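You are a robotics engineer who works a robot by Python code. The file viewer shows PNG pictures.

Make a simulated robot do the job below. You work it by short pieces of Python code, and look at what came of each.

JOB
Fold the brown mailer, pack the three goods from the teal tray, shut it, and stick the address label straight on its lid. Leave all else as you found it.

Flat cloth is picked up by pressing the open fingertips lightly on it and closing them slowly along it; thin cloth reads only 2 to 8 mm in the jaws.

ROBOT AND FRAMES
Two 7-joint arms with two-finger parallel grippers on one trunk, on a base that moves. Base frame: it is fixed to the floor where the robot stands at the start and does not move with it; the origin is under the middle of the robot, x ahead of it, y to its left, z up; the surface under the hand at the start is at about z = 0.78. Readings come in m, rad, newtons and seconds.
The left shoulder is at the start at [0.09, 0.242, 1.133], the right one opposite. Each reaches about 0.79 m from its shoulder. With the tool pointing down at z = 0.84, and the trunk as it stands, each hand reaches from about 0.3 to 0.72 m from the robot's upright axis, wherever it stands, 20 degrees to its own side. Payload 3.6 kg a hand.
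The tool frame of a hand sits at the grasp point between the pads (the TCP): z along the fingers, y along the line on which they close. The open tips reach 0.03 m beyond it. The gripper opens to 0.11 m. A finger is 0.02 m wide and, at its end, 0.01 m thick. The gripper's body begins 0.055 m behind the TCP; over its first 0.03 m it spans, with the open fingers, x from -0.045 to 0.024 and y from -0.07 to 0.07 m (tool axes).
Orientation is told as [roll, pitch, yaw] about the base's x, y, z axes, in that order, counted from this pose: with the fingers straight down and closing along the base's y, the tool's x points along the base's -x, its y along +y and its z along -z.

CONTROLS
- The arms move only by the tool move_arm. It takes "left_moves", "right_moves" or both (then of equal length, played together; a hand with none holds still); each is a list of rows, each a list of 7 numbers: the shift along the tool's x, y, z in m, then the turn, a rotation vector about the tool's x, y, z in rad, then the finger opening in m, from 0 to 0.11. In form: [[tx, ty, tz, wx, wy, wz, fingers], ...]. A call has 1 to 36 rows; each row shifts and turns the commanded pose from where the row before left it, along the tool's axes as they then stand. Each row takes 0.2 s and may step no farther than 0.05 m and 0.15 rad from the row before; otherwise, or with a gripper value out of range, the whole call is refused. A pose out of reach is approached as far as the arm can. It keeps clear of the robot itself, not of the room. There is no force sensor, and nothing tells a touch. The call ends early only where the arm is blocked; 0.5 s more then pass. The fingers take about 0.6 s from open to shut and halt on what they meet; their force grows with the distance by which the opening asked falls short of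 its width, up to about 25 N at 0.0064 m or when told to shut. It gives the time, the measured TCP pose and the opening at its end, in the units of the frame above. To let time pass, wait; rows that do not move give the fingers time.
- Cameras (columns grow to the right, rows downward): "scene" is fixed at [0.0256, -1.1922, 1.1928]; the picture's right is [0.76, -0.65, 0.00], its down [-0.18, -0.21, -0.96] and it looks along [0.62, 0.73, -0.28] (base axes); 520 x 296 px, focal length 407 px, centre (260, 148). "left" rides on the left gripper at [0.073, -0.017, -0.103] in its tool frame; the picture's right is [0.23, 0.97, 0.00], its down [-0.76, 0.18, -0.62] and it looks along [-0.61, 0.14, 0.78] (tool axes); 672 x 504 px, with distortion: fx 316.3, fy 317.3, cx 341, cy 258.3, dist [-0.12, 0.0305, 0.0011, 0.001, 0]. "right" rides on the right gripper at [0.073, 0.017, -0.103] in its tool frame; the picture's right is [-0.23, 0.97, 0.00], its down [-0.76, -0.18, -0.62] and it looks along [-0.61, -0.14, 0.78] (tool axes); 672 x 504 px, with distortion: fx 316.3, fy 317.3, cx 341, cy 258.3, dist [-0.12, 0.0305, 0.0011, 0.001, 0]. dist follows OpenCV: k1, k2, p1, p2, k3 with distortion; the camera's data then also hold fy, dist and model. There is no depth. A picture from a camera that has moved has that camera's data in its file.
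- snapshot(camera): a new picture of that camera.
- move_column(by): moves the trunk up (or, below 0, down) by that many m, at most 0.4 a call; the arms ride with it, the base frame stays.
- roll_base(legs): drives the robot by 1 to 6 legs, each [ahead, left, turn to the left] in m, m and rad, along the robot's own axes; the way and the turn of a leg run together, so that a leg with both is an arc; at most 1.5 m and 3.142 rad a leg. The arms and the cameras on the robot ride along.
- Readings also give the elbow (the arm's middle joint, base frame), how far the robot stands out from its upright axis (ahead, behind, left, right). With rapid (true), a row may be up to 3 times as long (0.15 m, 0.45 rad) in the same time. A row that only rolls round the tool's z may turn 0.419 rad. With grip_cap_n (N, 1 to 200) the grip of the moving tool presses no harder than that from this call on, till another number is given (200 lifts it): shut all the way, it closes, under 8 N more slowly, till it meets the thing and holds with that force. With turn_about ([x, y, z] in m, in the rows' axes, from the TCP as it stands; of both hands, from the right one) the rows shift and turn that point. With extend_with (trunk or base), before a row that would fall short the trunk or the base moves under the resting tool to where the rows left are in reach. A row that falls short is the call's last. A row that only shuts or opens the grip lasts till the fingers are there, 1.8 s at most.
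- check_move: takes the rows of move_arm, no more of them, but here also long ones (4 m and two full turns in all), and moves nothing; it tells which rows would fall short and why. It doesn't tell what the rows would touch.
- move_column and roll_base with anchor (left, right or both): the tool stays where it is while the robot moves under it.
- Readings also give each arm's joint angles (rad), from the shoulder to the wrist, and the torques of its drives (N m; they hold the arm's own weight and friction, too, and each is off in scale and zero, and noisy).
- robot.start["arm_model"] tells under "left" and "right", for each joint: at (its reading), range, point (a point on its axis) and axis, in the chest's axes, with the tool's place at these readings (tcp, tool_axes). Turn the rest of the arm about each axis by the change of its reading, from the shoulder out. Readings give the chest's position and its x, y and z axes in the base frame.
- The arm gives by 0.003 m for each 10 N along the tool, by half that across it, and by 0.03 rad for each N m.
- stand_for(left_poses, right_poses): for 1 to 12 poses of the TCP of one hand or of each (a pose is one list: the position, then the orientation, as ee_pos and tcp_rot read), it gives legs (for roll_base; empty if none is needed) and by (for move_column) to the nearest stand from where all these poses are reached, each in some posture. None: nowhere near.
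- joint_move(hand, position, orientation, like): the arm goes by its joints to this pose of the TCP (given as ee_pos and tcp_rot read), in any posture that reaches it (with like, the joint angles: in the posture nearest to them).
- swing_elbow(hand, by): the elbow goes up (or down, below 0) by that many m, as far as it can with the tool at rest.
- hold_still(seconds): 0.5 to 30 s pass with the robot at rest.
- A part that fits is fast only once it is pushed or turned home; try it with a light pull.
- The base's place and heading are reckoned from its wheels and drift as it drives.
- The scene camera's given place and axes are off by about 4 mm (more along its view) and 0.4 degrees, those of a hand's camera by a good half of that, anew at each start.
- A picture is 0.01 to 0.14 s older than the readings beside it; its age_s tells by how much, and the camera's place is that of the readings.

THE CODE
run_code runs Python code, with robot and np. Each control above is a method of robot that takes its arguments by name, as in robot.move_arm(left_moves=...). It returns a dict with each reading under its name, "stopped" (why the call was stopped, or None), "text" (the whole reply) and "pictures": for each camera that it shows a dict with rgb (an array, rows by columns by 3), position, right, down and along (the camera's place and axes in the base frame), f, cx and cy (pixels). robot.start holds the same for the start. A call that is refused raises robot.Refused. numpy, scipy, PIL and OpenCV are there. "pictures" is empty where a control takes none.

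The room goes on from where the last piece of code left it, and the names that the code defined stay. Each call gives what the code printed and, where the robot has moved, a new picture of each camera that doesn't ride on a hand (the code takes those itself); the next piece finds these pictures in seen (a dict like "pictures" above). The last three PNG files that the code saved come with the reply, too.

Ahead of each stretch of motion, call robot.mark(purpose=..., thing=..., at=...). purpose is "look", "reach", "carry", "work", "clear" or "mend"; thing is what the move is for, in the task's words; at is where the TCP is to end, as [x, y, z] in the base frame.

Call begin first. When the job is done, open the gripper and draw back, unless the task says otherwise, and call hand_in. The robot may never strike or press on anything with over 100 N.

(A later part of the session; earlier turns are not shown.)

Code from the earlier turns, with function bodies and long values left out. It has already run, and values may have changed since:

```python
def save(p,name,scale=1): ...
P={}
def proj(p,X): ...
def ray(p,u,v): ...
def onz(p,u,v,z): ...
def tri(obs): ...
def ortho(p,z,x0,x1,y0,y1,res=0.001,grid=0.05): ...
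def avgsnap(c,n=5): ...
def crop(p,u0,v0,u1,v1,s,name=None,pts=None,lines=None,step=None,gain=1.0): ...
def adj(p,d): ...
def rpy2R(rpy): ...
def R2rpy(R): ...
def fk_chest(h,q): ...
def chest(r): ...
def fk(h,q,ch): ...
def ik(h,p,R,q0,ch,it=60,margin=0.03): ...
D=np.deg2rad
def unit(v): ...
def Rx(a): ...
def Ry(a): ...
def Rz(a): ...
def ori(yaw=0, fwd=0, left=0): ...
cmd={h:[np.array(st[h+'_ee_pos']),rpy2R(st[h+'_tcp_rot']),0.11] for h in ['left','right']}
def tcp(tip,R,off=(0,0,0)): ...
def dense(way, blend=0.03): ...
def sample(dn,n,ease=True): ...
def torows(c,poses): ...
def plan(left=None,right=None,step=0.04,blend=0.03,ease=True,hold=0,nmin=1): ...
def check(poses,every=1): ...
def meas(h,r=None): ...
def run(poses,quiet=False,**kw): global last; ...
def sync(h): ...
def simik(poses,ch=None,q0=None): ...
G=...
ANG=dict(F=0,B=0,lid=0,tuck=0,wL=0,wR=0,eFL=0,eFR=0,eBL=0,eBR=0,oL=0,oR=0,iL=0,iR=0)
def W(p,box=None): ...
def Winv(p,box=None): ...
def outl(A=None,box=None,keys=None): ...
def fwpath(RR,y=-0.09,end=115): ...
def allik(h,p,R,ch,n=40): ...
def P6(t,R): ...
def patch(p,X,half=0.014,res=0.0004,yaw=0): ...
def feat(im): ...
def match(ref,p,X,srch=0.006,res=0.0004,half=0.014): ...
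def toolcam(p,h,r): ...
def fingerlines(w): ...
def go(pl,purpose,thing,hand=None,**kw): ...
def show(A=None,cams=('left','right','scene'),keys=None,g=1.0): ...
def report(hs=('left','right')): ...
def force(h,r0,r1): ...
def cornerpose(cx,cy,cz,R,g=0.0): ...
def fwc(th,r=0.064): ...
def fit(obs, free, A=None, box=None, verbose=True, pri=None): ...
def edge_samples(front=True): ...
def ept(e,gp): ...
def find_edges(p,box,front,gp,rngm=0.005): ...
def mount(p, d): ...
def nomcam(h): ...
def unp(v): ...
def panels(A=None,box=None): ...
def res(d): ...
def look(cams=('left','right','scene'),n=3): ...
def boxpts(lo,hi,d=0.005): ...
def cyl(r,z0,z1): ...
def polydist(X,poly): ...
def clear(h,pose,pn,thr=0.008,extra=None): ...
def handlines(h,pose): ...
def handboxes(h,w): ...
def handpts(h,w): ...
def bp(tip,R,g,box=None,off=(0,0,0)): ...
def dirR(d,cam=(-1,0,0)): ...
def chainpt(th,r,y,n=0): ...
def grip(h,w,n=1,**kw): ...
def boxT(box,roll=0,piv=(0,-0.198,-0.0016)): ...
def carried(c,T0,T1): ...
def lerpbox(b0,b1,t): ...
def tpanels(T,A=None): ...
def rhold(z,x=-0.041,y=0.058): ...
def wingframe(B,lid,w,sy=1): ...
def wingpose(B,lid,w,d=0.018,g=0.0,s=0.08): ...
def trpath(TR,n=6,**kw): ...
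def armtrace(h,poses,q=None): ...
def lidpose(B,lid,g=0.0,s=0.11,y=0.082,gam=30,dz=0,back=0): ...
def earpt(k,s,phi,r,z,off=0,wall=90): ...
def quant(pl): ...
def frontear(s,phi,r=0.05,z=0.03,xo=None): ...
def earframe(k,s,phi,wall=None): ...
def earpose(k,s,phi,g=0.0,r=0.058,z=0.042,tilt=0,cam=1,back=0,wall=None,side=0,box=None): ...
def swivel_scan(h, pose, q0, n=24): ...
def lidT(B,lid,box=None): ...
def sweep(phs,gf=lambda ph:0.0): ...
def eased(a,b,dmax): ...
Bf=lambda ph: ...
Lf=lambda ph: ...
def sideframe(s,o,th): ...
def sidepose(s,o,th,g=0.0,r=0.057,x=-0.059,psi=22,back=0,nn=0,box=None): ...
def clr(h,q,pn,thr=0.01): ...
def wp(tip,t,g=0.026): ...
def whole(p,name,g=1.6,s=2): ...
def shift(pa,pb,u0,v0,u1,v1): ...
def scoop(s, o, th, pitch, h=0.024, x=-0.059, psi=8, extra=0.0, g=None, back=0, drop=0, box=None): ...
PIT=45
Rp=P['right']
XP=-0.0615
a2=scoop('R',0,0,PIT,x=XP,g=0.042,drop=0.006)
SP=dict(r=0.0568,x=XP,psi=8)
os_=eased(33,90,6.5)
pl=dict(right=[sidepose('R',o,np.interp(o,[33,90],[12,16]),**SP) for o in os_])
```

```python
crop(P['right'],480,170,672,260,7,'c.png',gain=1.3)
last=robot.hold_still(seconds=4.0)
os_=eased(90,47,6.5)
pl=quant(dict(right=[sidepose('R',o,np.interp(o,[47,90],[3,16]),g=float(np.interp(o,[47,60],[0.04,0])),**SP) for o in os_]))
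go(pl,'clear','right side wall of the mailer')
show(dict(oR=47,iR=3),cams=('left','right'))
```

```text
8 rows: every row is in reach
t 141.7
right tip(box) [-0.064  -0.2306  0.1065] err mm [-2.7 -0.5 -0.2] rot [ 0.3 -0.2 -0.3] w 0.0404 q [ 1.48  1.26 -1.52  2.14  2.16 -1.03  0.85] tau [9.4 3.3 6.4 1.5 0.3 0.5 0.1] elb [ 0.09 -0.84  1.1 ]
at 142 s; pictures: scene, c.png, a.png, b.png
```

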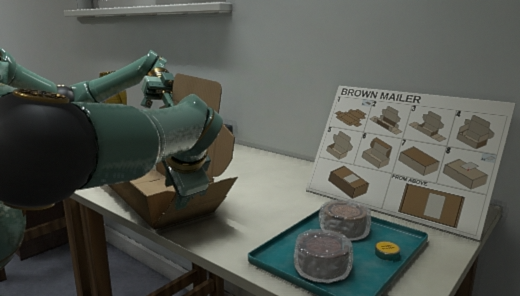

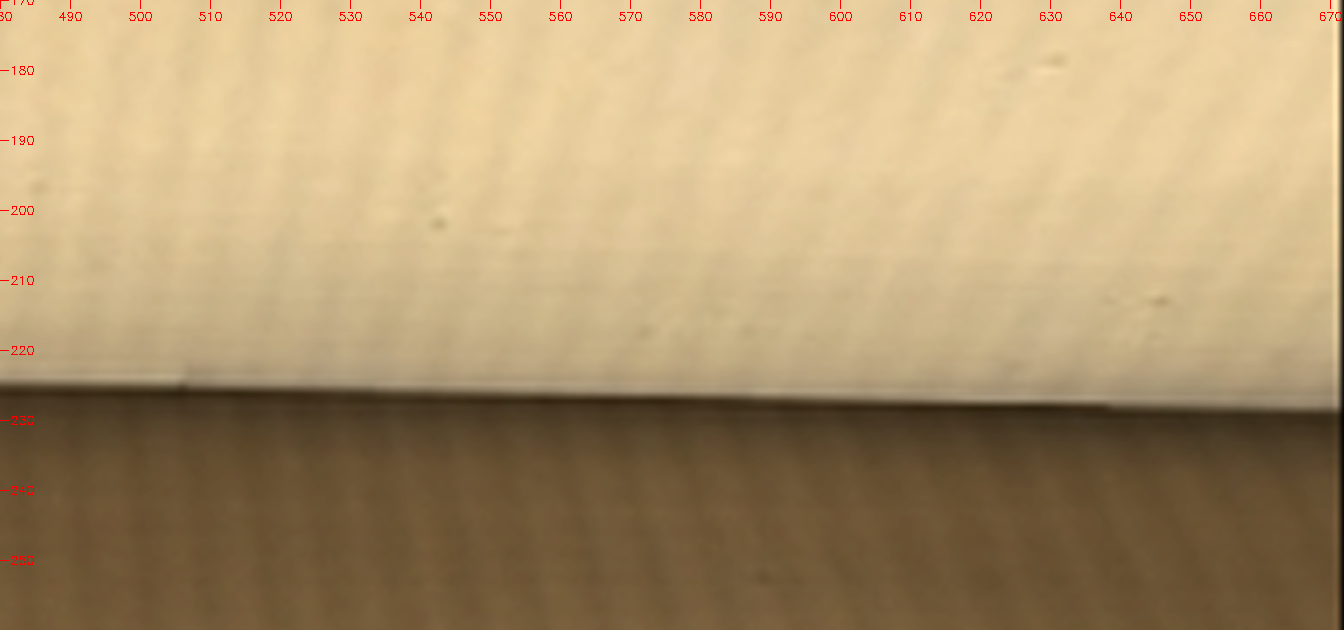

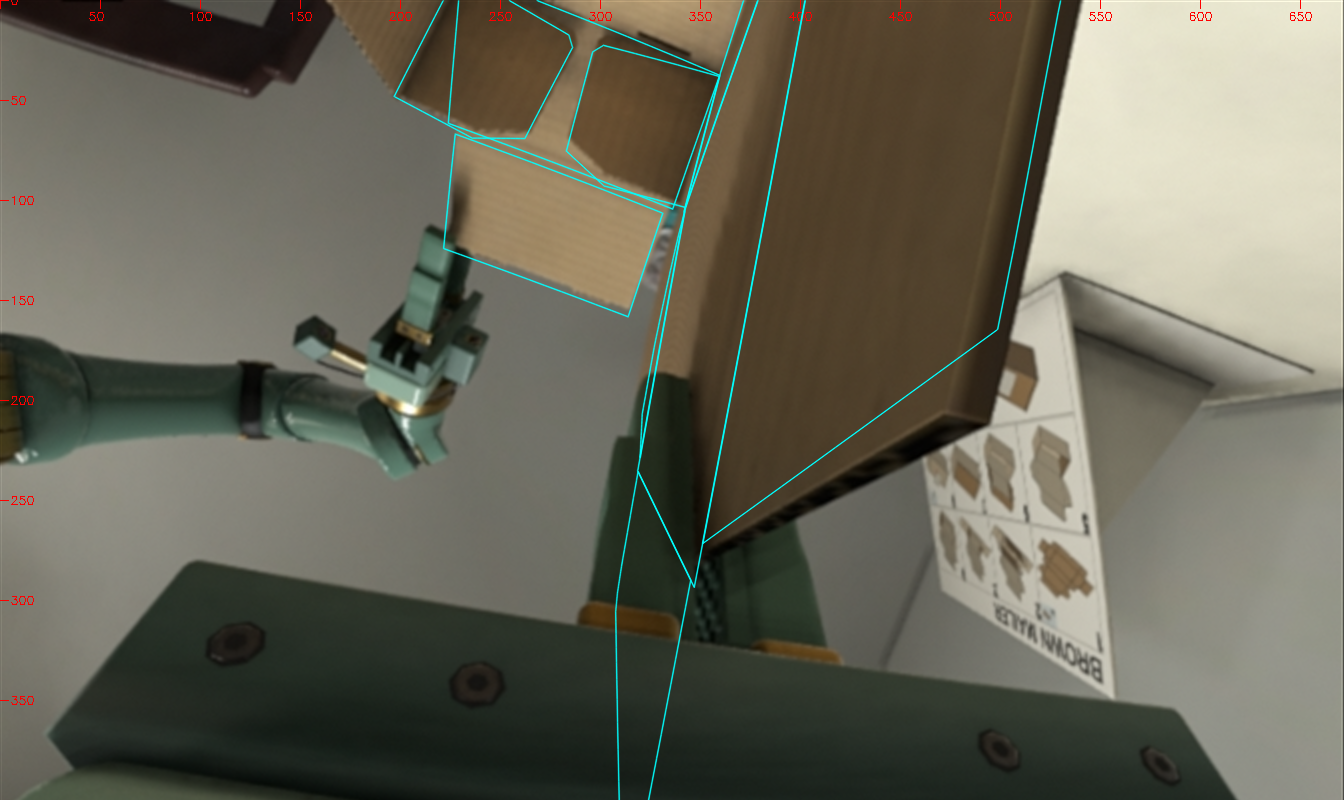

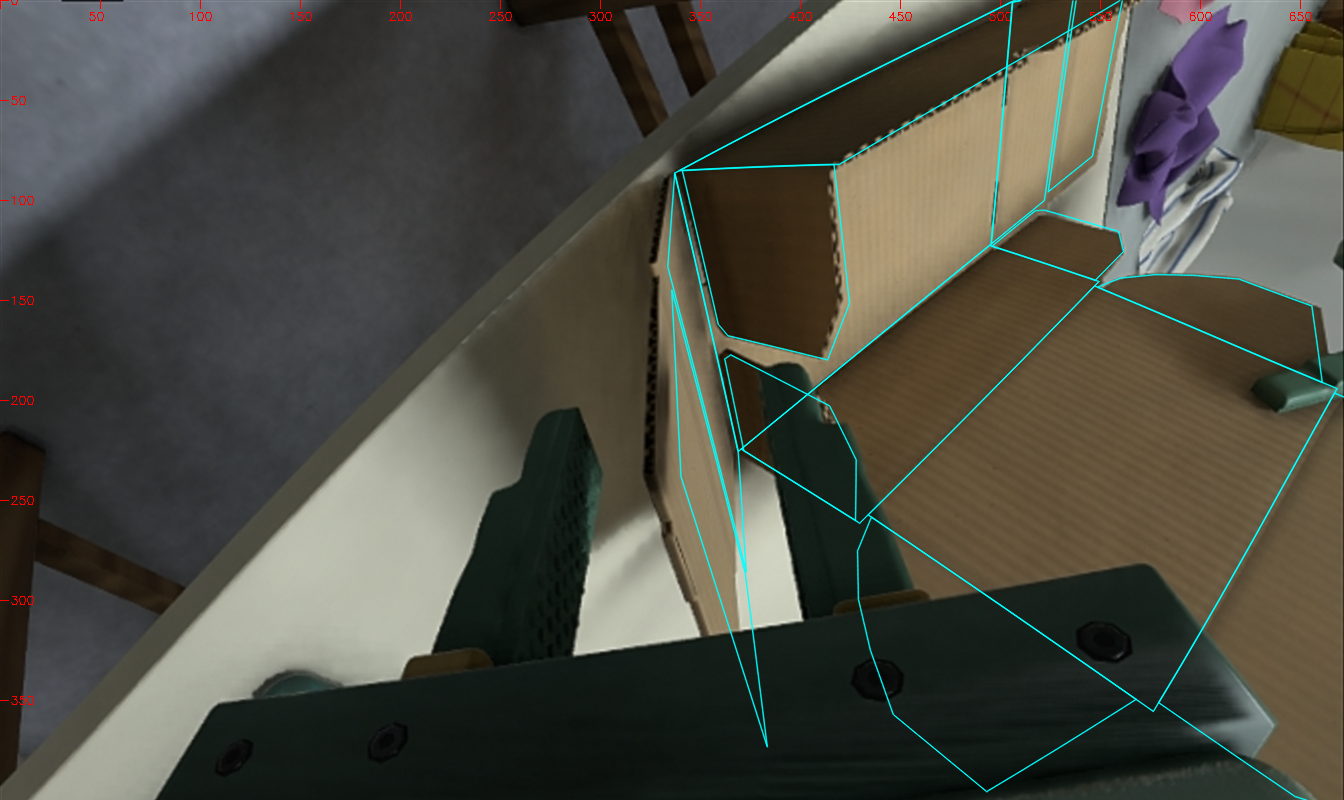

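```python
Rp=P['right']
a_,b_=fit([(Rp,('oR',1),327,131),(Rp,('iR',1),324.5,238),(Rp,('base',0),336,87),(Rp,('eFR',5),416,83),(Rp,('base',2),497,123)],['y','oR','iR'],dict(oR=46,iR=2))
def s2pose(s,o,th,lam,w=None,r0=0.062,gap=0,x=0.0,ogap=0.001,psi=0,box=None,dz=0):
    sy=1 if s=='L' else -1;p2,u,n,_=sideframe(s,o,th);ex=np.array([1.,0,0]);inw=np.array([0,-sy,0.]);ez=np.array([0,0,1.])
    d=np.sin(D(lam))*inw-np.cos(D(lam))*ez;yv=np.cos(D(lam))*inw+np.sin(D(lam))*ez
    be=o+th-(90-lam)
    if be<90:
        cen=p2+u*(r0-0.005*D(be-14))-n*(0.0013+0.005+gap);Q=cen-0.0053*yv+0.005*d
    else: Q=p2+u*(r0-0.005*D(76)-0.0053)-n*(0.0013+gap)
    need=(Q@inw+G['b']+0.0013+ogap)/np.cos(D(lam))
    ww=need if w is None else w
    d2=d*np.cos(D(psi))+ex*np.sin(D(psi))
    q=bp(Q-yv*ww/2+ex*x+dz*ez,dirR(d2,-ex),ww,box=box);return q,need
SCH=np.array([(45,1,58),(60,12,56),(75,24,54),(88,36,52),(90,55,46),(90,75,41),(90,90,37),(90,120,25),(90,150,12),(90,180,0)],float)
qq=np.array(last['right_joint angles'])
for o,th,lam in SCH:
    q,need=s2pose('R',o,th,lam,w=0.07 if th<=90 else None)
    pn=panels(dict(oR=o,iR=th,eFR=90,eBR=90));qq,e=ik('right',q[0],q[1],qq,chest(last))
    print(o,th,lam,'need',round(need,4),Winv(q[0]+0.03*q[1][:,2]).round(4),clr('right',q,pn,0.012),qq.round(2),round(e,4),fk('right',qq,chest(last))[2][3].round(2))
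```

```text
c [ 0.4423 -0.3249  0.784 ] yaw -3.2 {'oR': np.float64(44.1), 'iR': np.float64(4.1)} res [[0.5, 3.1], [0.3, 1.8], [1.6, -1.0], [1.3, -1.4], [-1.5, -1.4]]
45.0 1.0 58.0 need -0.2002 [ 0.     -0.2605  0.0644] {'fP-iR': 1} [ 1.32  1.01 -1.48  1.48  2.82 -1.34  0.28] 0.0 [ 0.15 -0.82  1.06]
60.0 12.0 56.0 need -0.1154 [ 0.    -0.22   0.094] {'fP-iR': 0} [ 1.4   1.   -1.5   1.64  2.7  -1.23  0.43] 0.0001 [ 0.15 -0.82  1.07]
75.0 24.0 54.0 need -0.0267 [ 0.     -0.1722  0.1063] {'fP-iR': 1} [ 1.46  0.94 -1.53  1.74  2.57 -1.1   0.57] 0.0 [ 0.17 -0.81  1.08]
88.0 36.0 52.0 need 0.0445 [-0.     -0.1301  0.1013] {'fP-iR': 0} [ 1.49  0.86 -1.58  1.79  2.44 -1.    0.68] 0.0 [ 0.2  -0.8   1.08]
90.0 55.0 46.0 need 0.0646 [-0.     -0.1153  0.0907] {'fP-iR': 0, 'fM-eFR': 9, 'fM-eBR': 8, 'fM-oR': 6} [ 1.57  0.8  -1.66  1.82  2.3  -0.97  0.82] 0.0 [ 0.22 -0.79  1.09]
90.0 75.0 41.0 need 0.0707 [ 0.     -0.1089  0.0769] {'fP-iR': 0, 'fM-eFR': 4, 'fM-eBR': 4, 'fM-oR': 2} [ 1.61  0.74 -1.72  1.82  2.2  -0.96  0.93] 0.0 [ 0.23 -0.78  1.09]
90.0 90.0 37.0 need 0.07 [-0.     -0.1079  0.0655] {'fP-iR': 0, 'fM-eFR': 5, 'fM-eBR': 5, 'fM-oR': 2} [ 1.64  0.71 -1.77  1.82  2.13 -0.97  1.01] 0.0 [ 0.24 -0.77  1.1 ]
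90.0 120.0 25.0 need 0.0559 [-0.     -0.1106  0.0485] {'fP-iR': 0, 'fM-eFR': 5, 'fM-eBR': 5, 'fM-oR': 2} [ 1.75  0.6  -1.89  1.82  2.01 -1.04  1.23] 0.0001 [ 0.26 -0.75  1.12]
90.0 150.0 12.0 need 0.034 [ 0.     -0.1193  0.0367] {'fP-iR': 1, 'fM-eFR': 5, 'fM-eBR': 5, 'fM-oR': 2} [ 1.84  0.47 -1.99  1.81  1.96 -1.16  1.44] 0.0002 [ 0.29 -0.72  1.15]
90.0 180.0 0.0 need 0.0086 [ 0.     -0.1316  0.0316] {'fP-eFR': 4, 'fP-eBR': 4, 'fP-oR': 6, 'fP-iR': 1, 'fM-eFR': 5, 'fM-eBR': 5, 'fM-oR': 2, 'fM-iR': 7} [ 1.91  0.34 -2.08  1.77  1.98 -1.29  1.59] 0.0001 [ 0.31 -0.68  1.17]
at 142 s; pictures: none, as the robot has not moved
```

```python
BOX=dict(c=np.array([0.4423,-0.3252,0.784]),yaw=-3.2);ANG.update(oR=44.5,iR=3)
w1=sidepose('R',47,3,g=0.046,back=0.036,**SP)
w2=s2pose('R',44.5,3,52,w=0.07,r0=0.102,gap=0.006,x=-0.04,psi=12)[0]
w3=s2pose('R',44.5,3,56,w=0.07,r0=0.063,gap=0.005,x=0.0,psi=13)[0]
pl=quant(plan(right=[w1,w2,w3],step=0.025,blend=0.008))
pn=panels()
for i,q in enumerate(pl['right']): print(i,Winv(q[0]+0.03*q[1][:,2]).round(3),round(q[2],3),clr('right',q,pn,0.012))
armtrace('right',pl['right'])
```

```text
0 [-0.063 -0.238  0.116] 0.04 {}
1 [-0.065 -0.254  0.131] 0.047 {}
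2 [-0.057 -0.268  0.119] 0.055 {}
3 [-0.048 -0.283  0.105] 0.063 {'fP-iR': 11}
4 [-0.038 -0.293  0.091] 0.07 {}
5 [-0.021 -0.281  0.078] 0.07 {'fP-iR': 6}
6 [-0.007 -0.271  0.068] 0.07 {'fP-iR': 6}
7 [-0.    -0.266  0.063] 0.07 {'fP-iR': 6}
[ 1.5   1.27 -1.51  2.13  2.21 -1.08  0.84] 0.0 elb [ 0.08 -0.85  1.11] wr [ 0.33 -0.7   1.07]
[ 1.53  1.31 -1.49  2.12  2.3  -1.13  0.81] 0.0 elb [ 0.07 -0.85  1.11] wr [ 0.32 -0.71  1.08]
[ 1.46  1.33 -1.49  2.04  2.38 -1.07  0.63] 0.0 elb [ 0.06 -0.85  1.11] wr [ 0.33 -0.74  1.06]
[ 1.39  1.33 -1.49  1.94  2.49 -1.04  0.44] 0.0 elb [ 0.06 -0.85  1.1 ] wr [ 0.33 -0.76  1.03]
[ 1.33  1.31 -1.48  1.85  2.61 -1.03  0.29] 0.0 elb [ 0.06 -0.85  1.09] wr [ 0.33 -0.78  1.01]
[ 1.3   1.24 -1.48  1.78  2.63 -0.99  0.24] 0.0 elb [ 0.08 -0.84  1.08] wr [ 0.35 -0.78  0.99]
[ 1.28  1.18 -1.48  1.73  2.64 -0.97  0.21] 0.0 elb [ 0.1  -0.84  1.07] wr [ 0.36 -0.77  0.97]
[ 1.27  1.15 -1.47  1.7   2.65 -0.96  0.19] 0.0002 elb [ 0.11 -0.84  1.07] wr [ 0.37 -0.76  0.97]
at 142 s; pictures: none, as the robot has not moved
```

```python
go(pl,'reach','inner wall of the right side')
show(cams=('left','right'))
```

```text
8 rows: every row is in reach
t 143.8
right tip(box) [ 2.000e-04 -2.654e-01  6.250e-02] err mm [ 0.2  0.1 -0.7] rot [0.2 0.  0. ] w 0.0704 q [ 1.24  1.15 -1.44  1.7   2.64 -0.97  0.2 ] tau [11.8  5.4  6.5  1.9  0.6  0.3  0.2] elb [ 0.1  -0.84  1.06]
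at 144 s; pictures: scene, a.png, b.png
```

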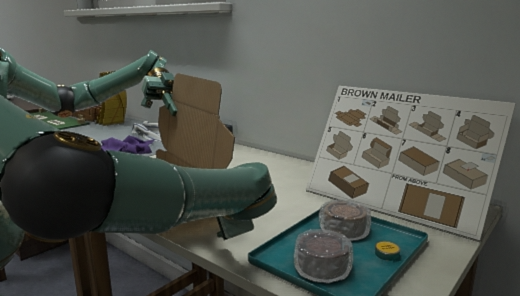

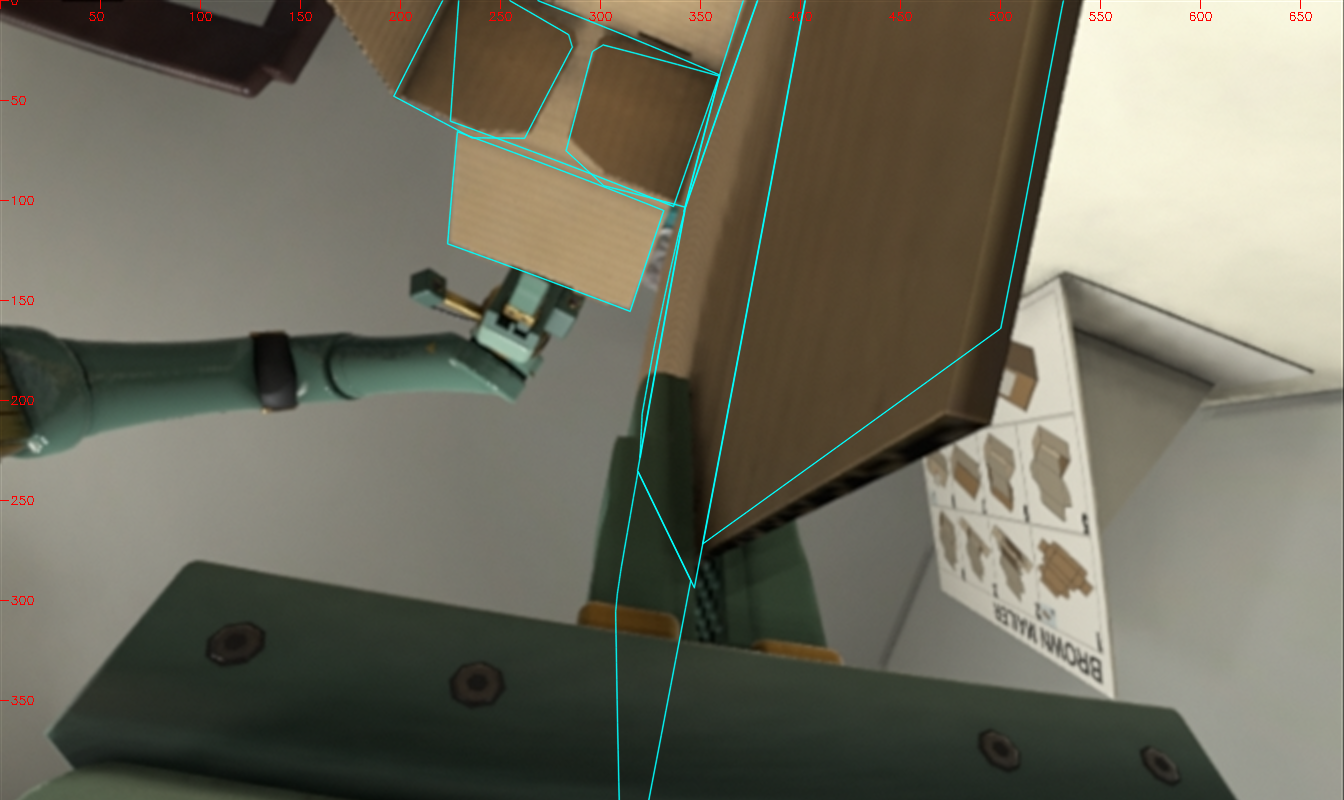

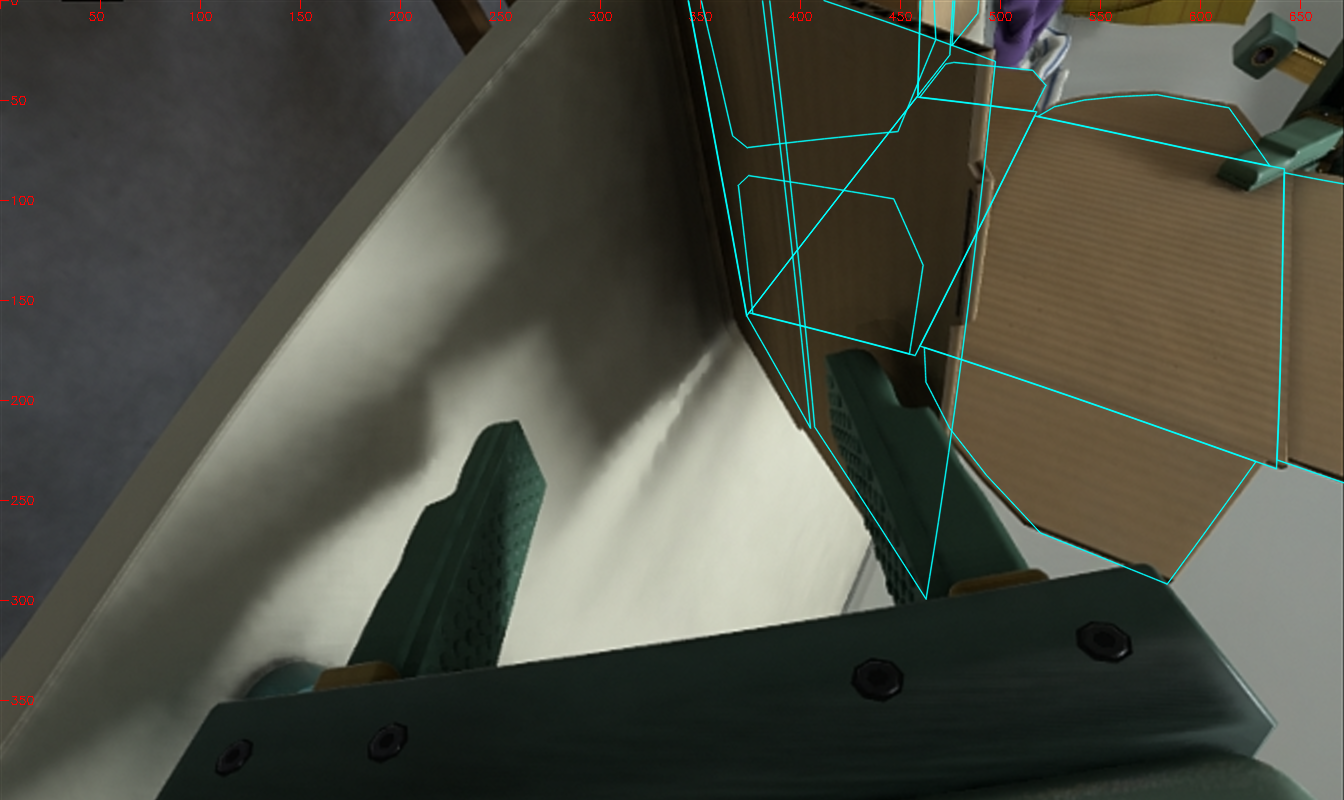

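```python
SCH=np.array([(45,3,56,13),(60,13,55,11),(75,24,54,8),(87,36,52,5),(90,46,49,3),(90,55,46,2),(90,65,43.5,1),(90,75,41,0),(90,83,39,0),(90,90,37,0)],float)
way=[s2pose('R',o,th,lam,w=0.07,r0=0.063,psi=ps)[0] for o,th,lam,ps in SCH]
pl=plan(right=way,step=0.016,blend=0.004)
go(pl,'work','inner wall of the right side')
show(dict(oR=90,iR=90,eFR=90,eBR=90))
```

```text
17 rows: every row is in reach
t 147.5
right tip(box) [-0.0003 -0.1074  0.0676] err mm [-0.4 -0.4  2.2] rot [-0.   0.  -0.2] w 0.0706 q [ 1.67  0.71 -1.79  1.83  2.14 -0.94  1.01] tau [13.2 -0.7  5.8  1.8  0.4  0.6  0.1] elb [ 0.24 -0.77  1.1 ]
at 147 s; pictures: scene, a.png, b.png, c.png
```

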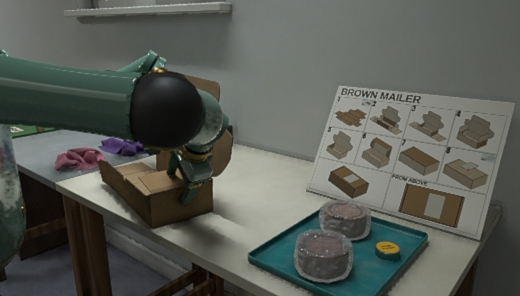

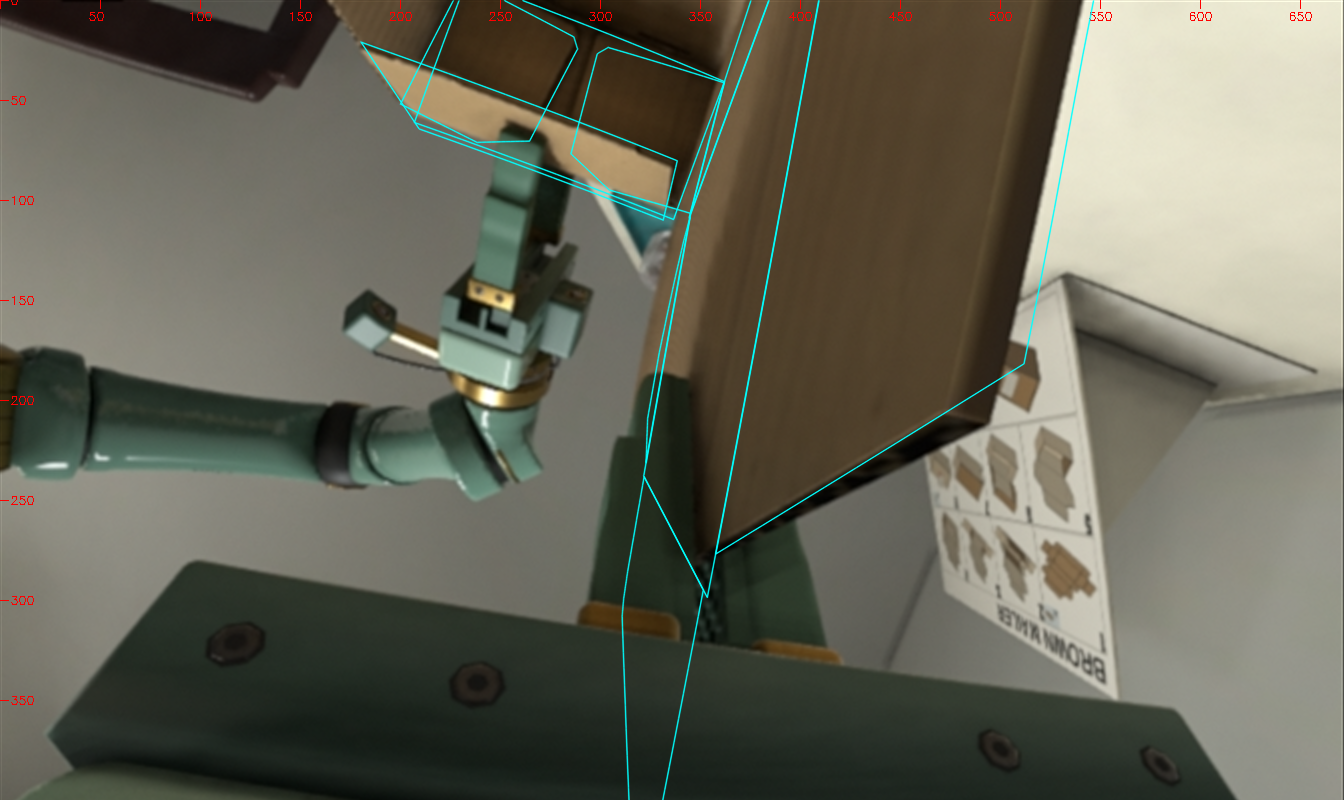

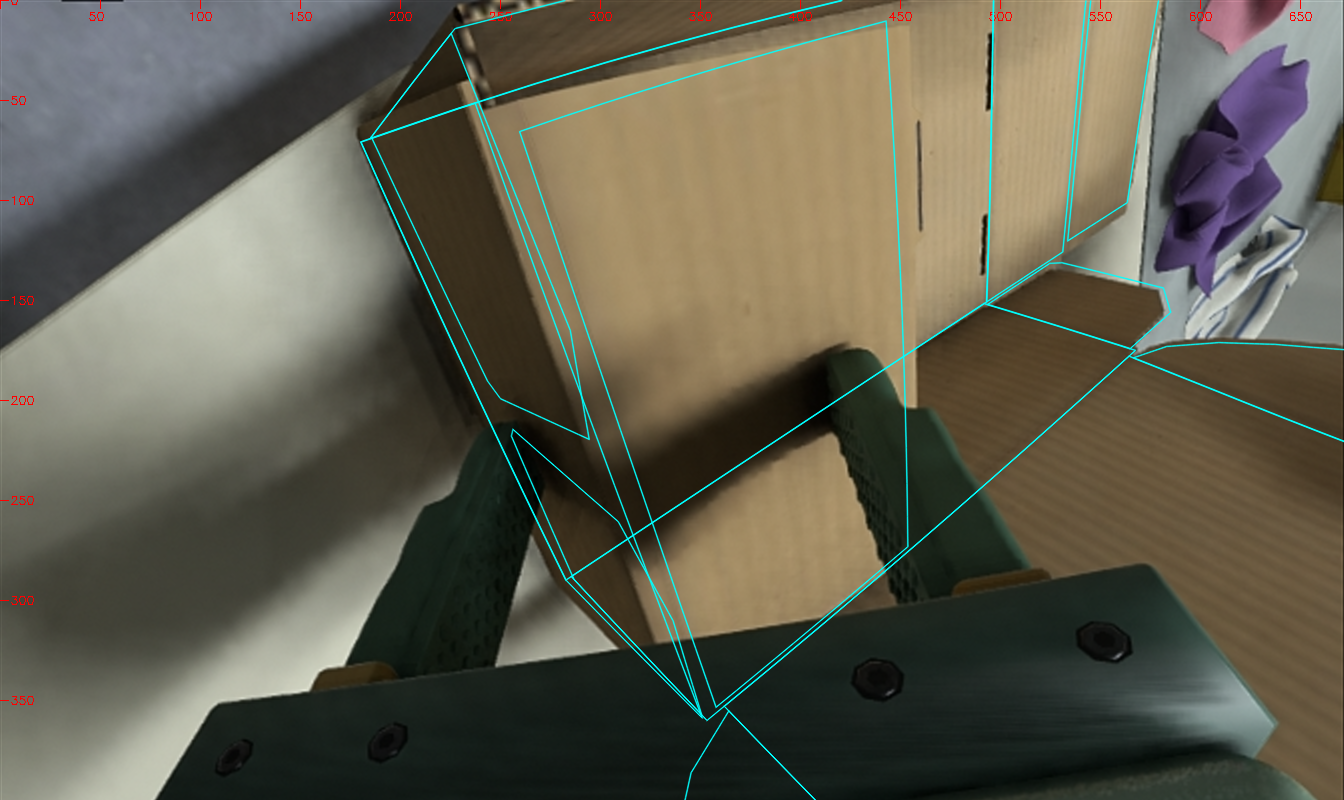

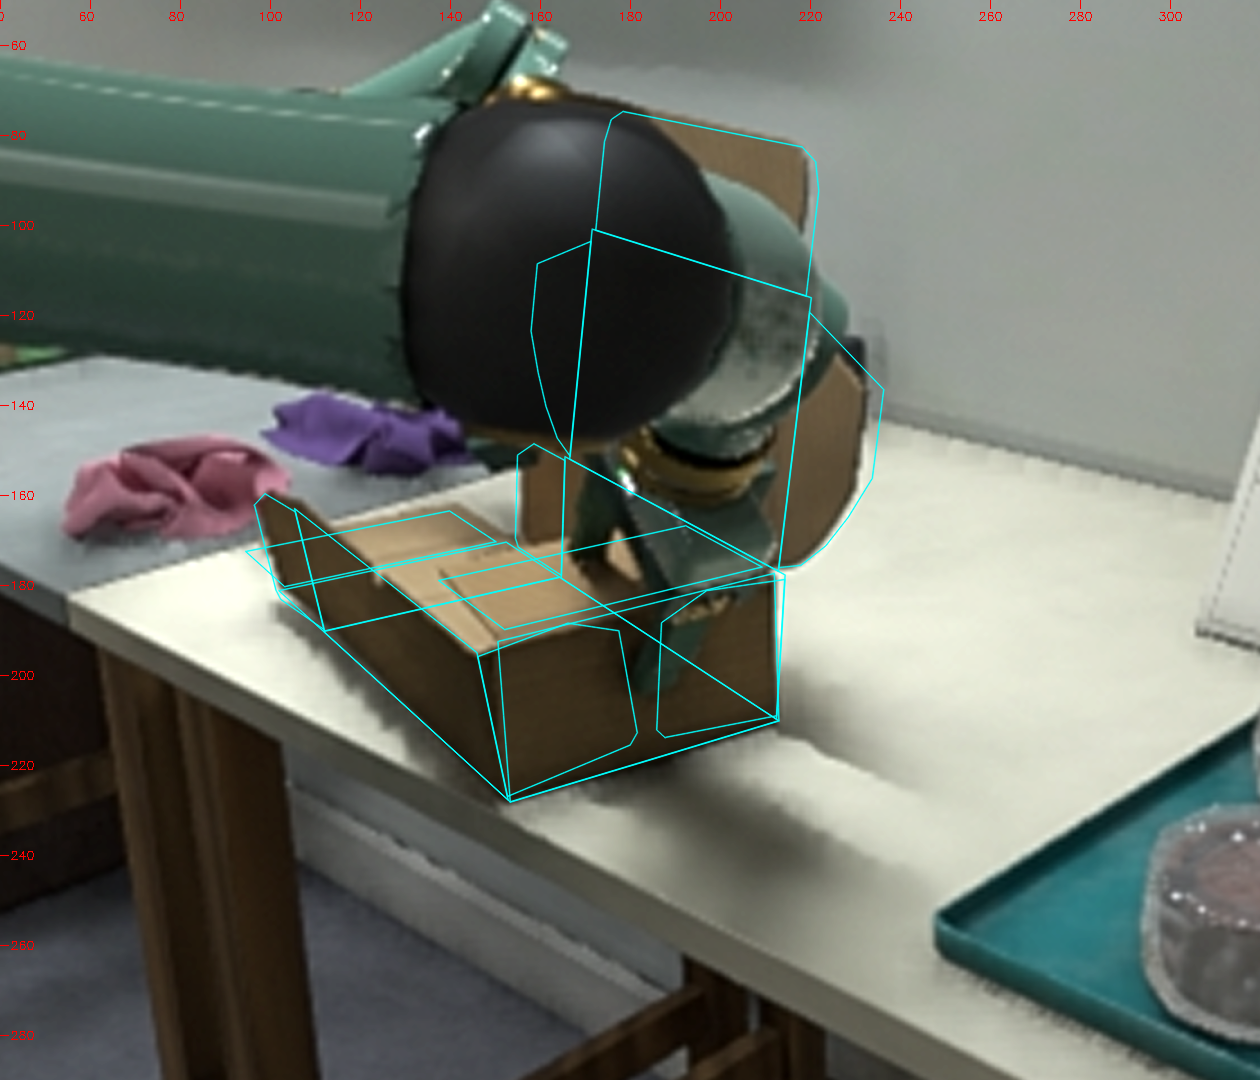

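```python
Rp=P['right']
a_,b_=fit([(Rp,(-0.0763,-0.1349,-0.001),179,67),(Rp,(0.0763,-0.1349,-0.001),278,289),(Rp,('base',2),493,152),(Rp,(0.0237,0.129,0),492,107),(Rp,(-0.0237,0.129,0),494.5,55),(Rp,('F',1),228,8)],['x','y','yaw','F'],dict(oR=90,iR=90))
BOX=dict(c=(BOX['c']+b_['c'])/2,yaw=(BOX['yaw']+b_['yaw'])/2)
ths=[96,103,111,119,127,135,142,149,155,160,165]
pl=quant(dict(right=[s2pose('R',90,th,np.interp(th,[90,120,150,175],[37,25,12,0]),r0=0.063)[0] for th in ths]))
print([round(q[2],4) for q in pl['right']])
go(pl,'work','inner wall of the right side')
show(dict(oR=90,iR=165,eFR=90,eBR=90))
```

```text
c [ 0.4434 -0.3252  0.784 ] yaw -3.97 {'F': np.float64(82.6)} res [[-1.6, -0.4], [1.8, 2.4], [-0.5, 1.5], [-0.2, -0.7], [-1.5, -1.1], [1.1, -0.4]]
[0.07, np.float64(0.0662), np.float64(0.0621), np.float64(0.0575), np.float64(0.0521), np.float64(0.0463), np.float64(0.041), np.float64(0.0354), np.float64(0.0304), np.float64(0.0261), np.float64(0.0218)]
11 rows: every row is in reach
t 150.2
right tip(box) [-0.0024 -0.1261  0.0322] err mm [-2.6 -0.9 -0.2] rot [-0.1 -0.2 -0.3] w 0.021 q [ 1.91  0.38 -2.06  1.8   1.96 -1.22  1.56] tau [15.  -0.2  5.9 -0.2  0.1  0.2  0.1] elb [ 0.3  -0.69  1.16]
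at 150 s; pictures: scene, a.png, b.png, c.png
```

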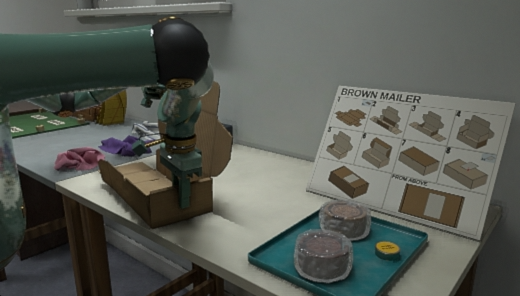

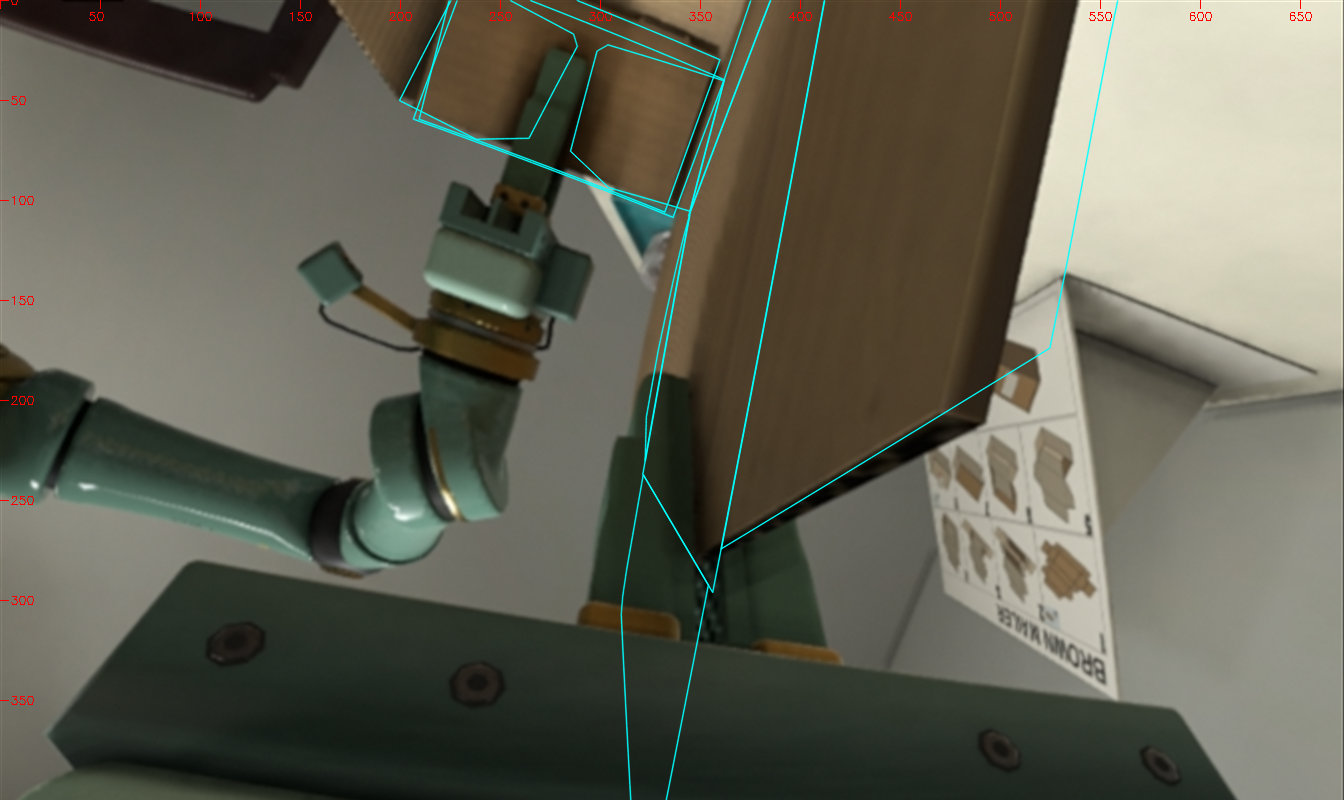

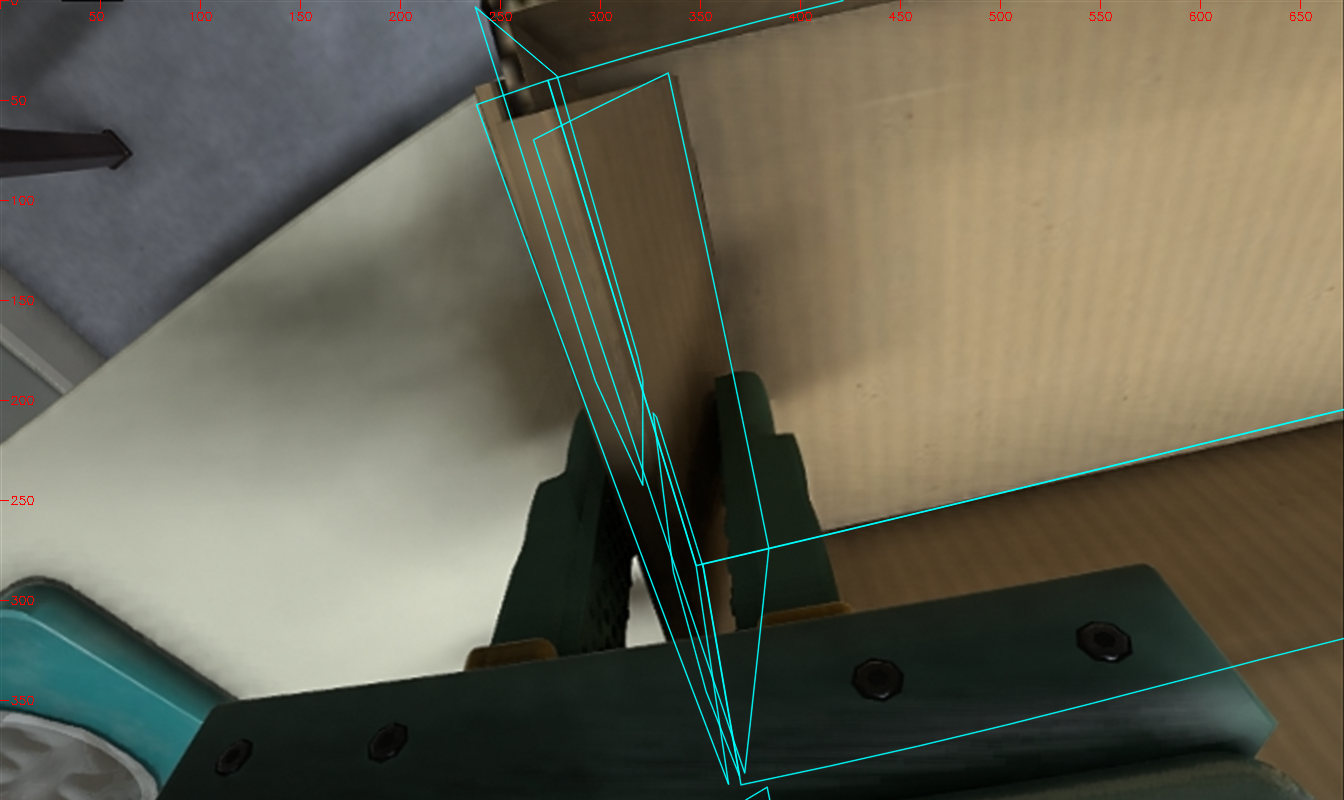

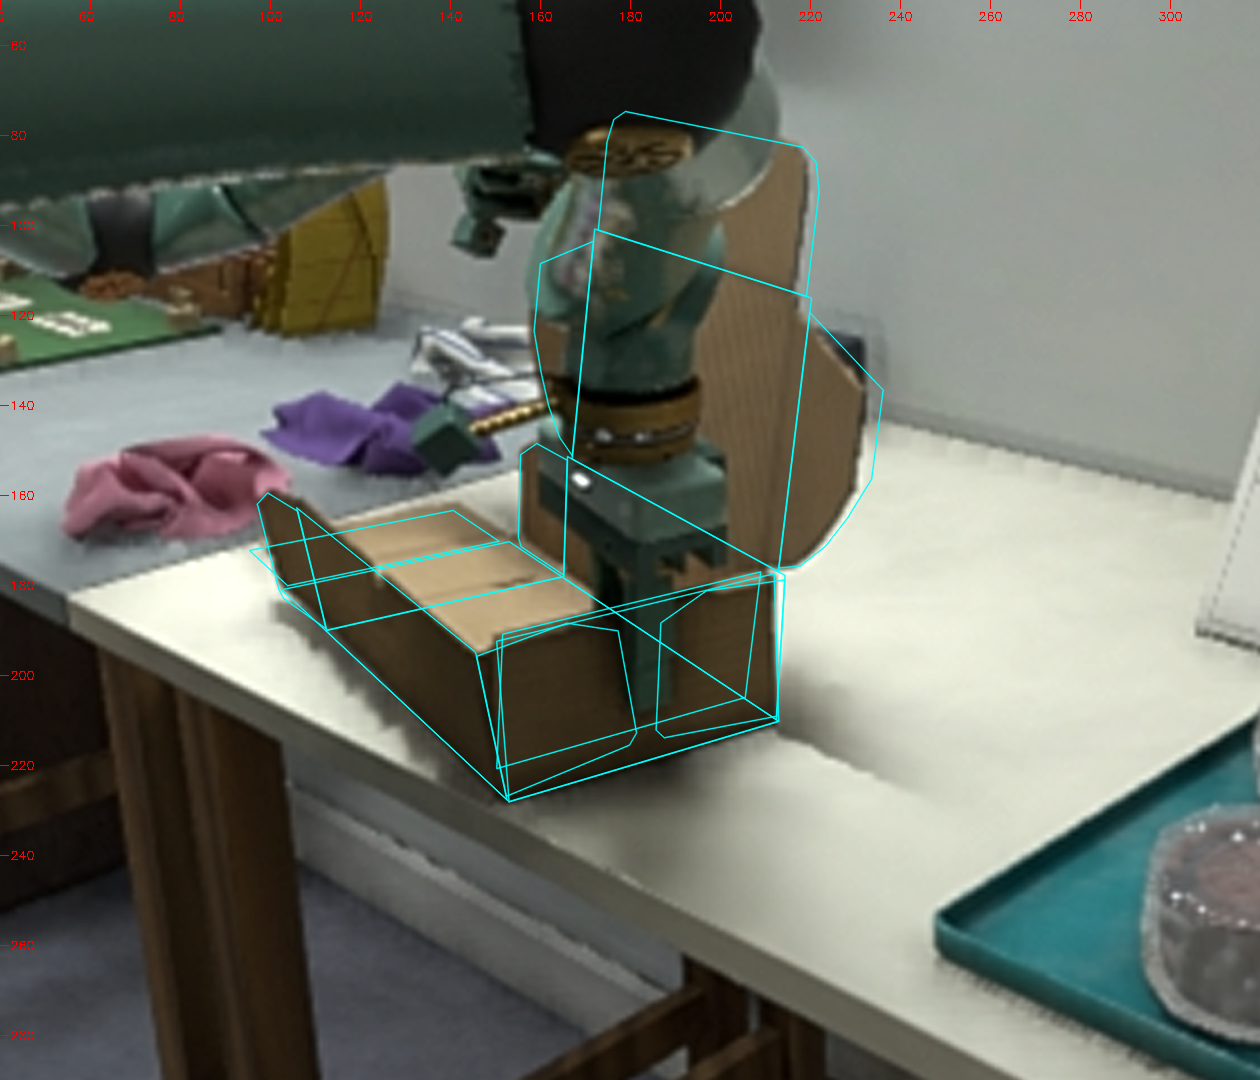

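```python
qs=[s2pose('R',90,th,lam,r0=0.063,ogap=0.0)[0] for th,lam in ((170,2.5),(175,1),(180,0))]
qs[-1]=(qs[-1][0],qs[-1][1],0.0)
pl=dict(right=qs+[qs[-1]]*2)
print([round(q[2],4) for q in qs])
go(pl,'work','inner wall of the right side')
r0=last
qd=(qs[-1][0]-[0,0,0.004],qs[-1][1],0.0)
run(dict(right=[qd]*2));print('F',force('right',r0,last).round(1))
show(dict(oR=90,iR=180,eFR=90,eBR=90))
```

```text
[np.float64(0.0164), np.float64(0.012), 0.0]
5 rows: every row is in reach
t 151.3
right tip(box) [-0.001  -0.13    0.0313] err mm [-1.   1.1  0.7] rot [ 0.3 -0.2 -0.4] w 0.0087 q [ 1.93  0.34 -2.09  1.79  1.98 -1.27  1.61] tau [13.7  0.5  5.6 -0.  -0.   0.1 -0. ] elb [ 0.31 -0.68  1.17]
t 151.8
right tip(box) [-0.001  -0.13    0.0313] err mm [-1.   1.1  4.7] rot [ 0.3 -0.2 -0.4] w 0.0086 q [ 1.93  0.34 -2.09  1.78  1.98 -1.27  1.6 ] tau [10.6 -0.8  2.8  0.8  0.2  0.1  0. ] elb [ 0.31 -0.68  1.17]
F [ 1.1 -0.5  9.1]
at 152 s; pictures: scene, a.png, b.png, c.png
```

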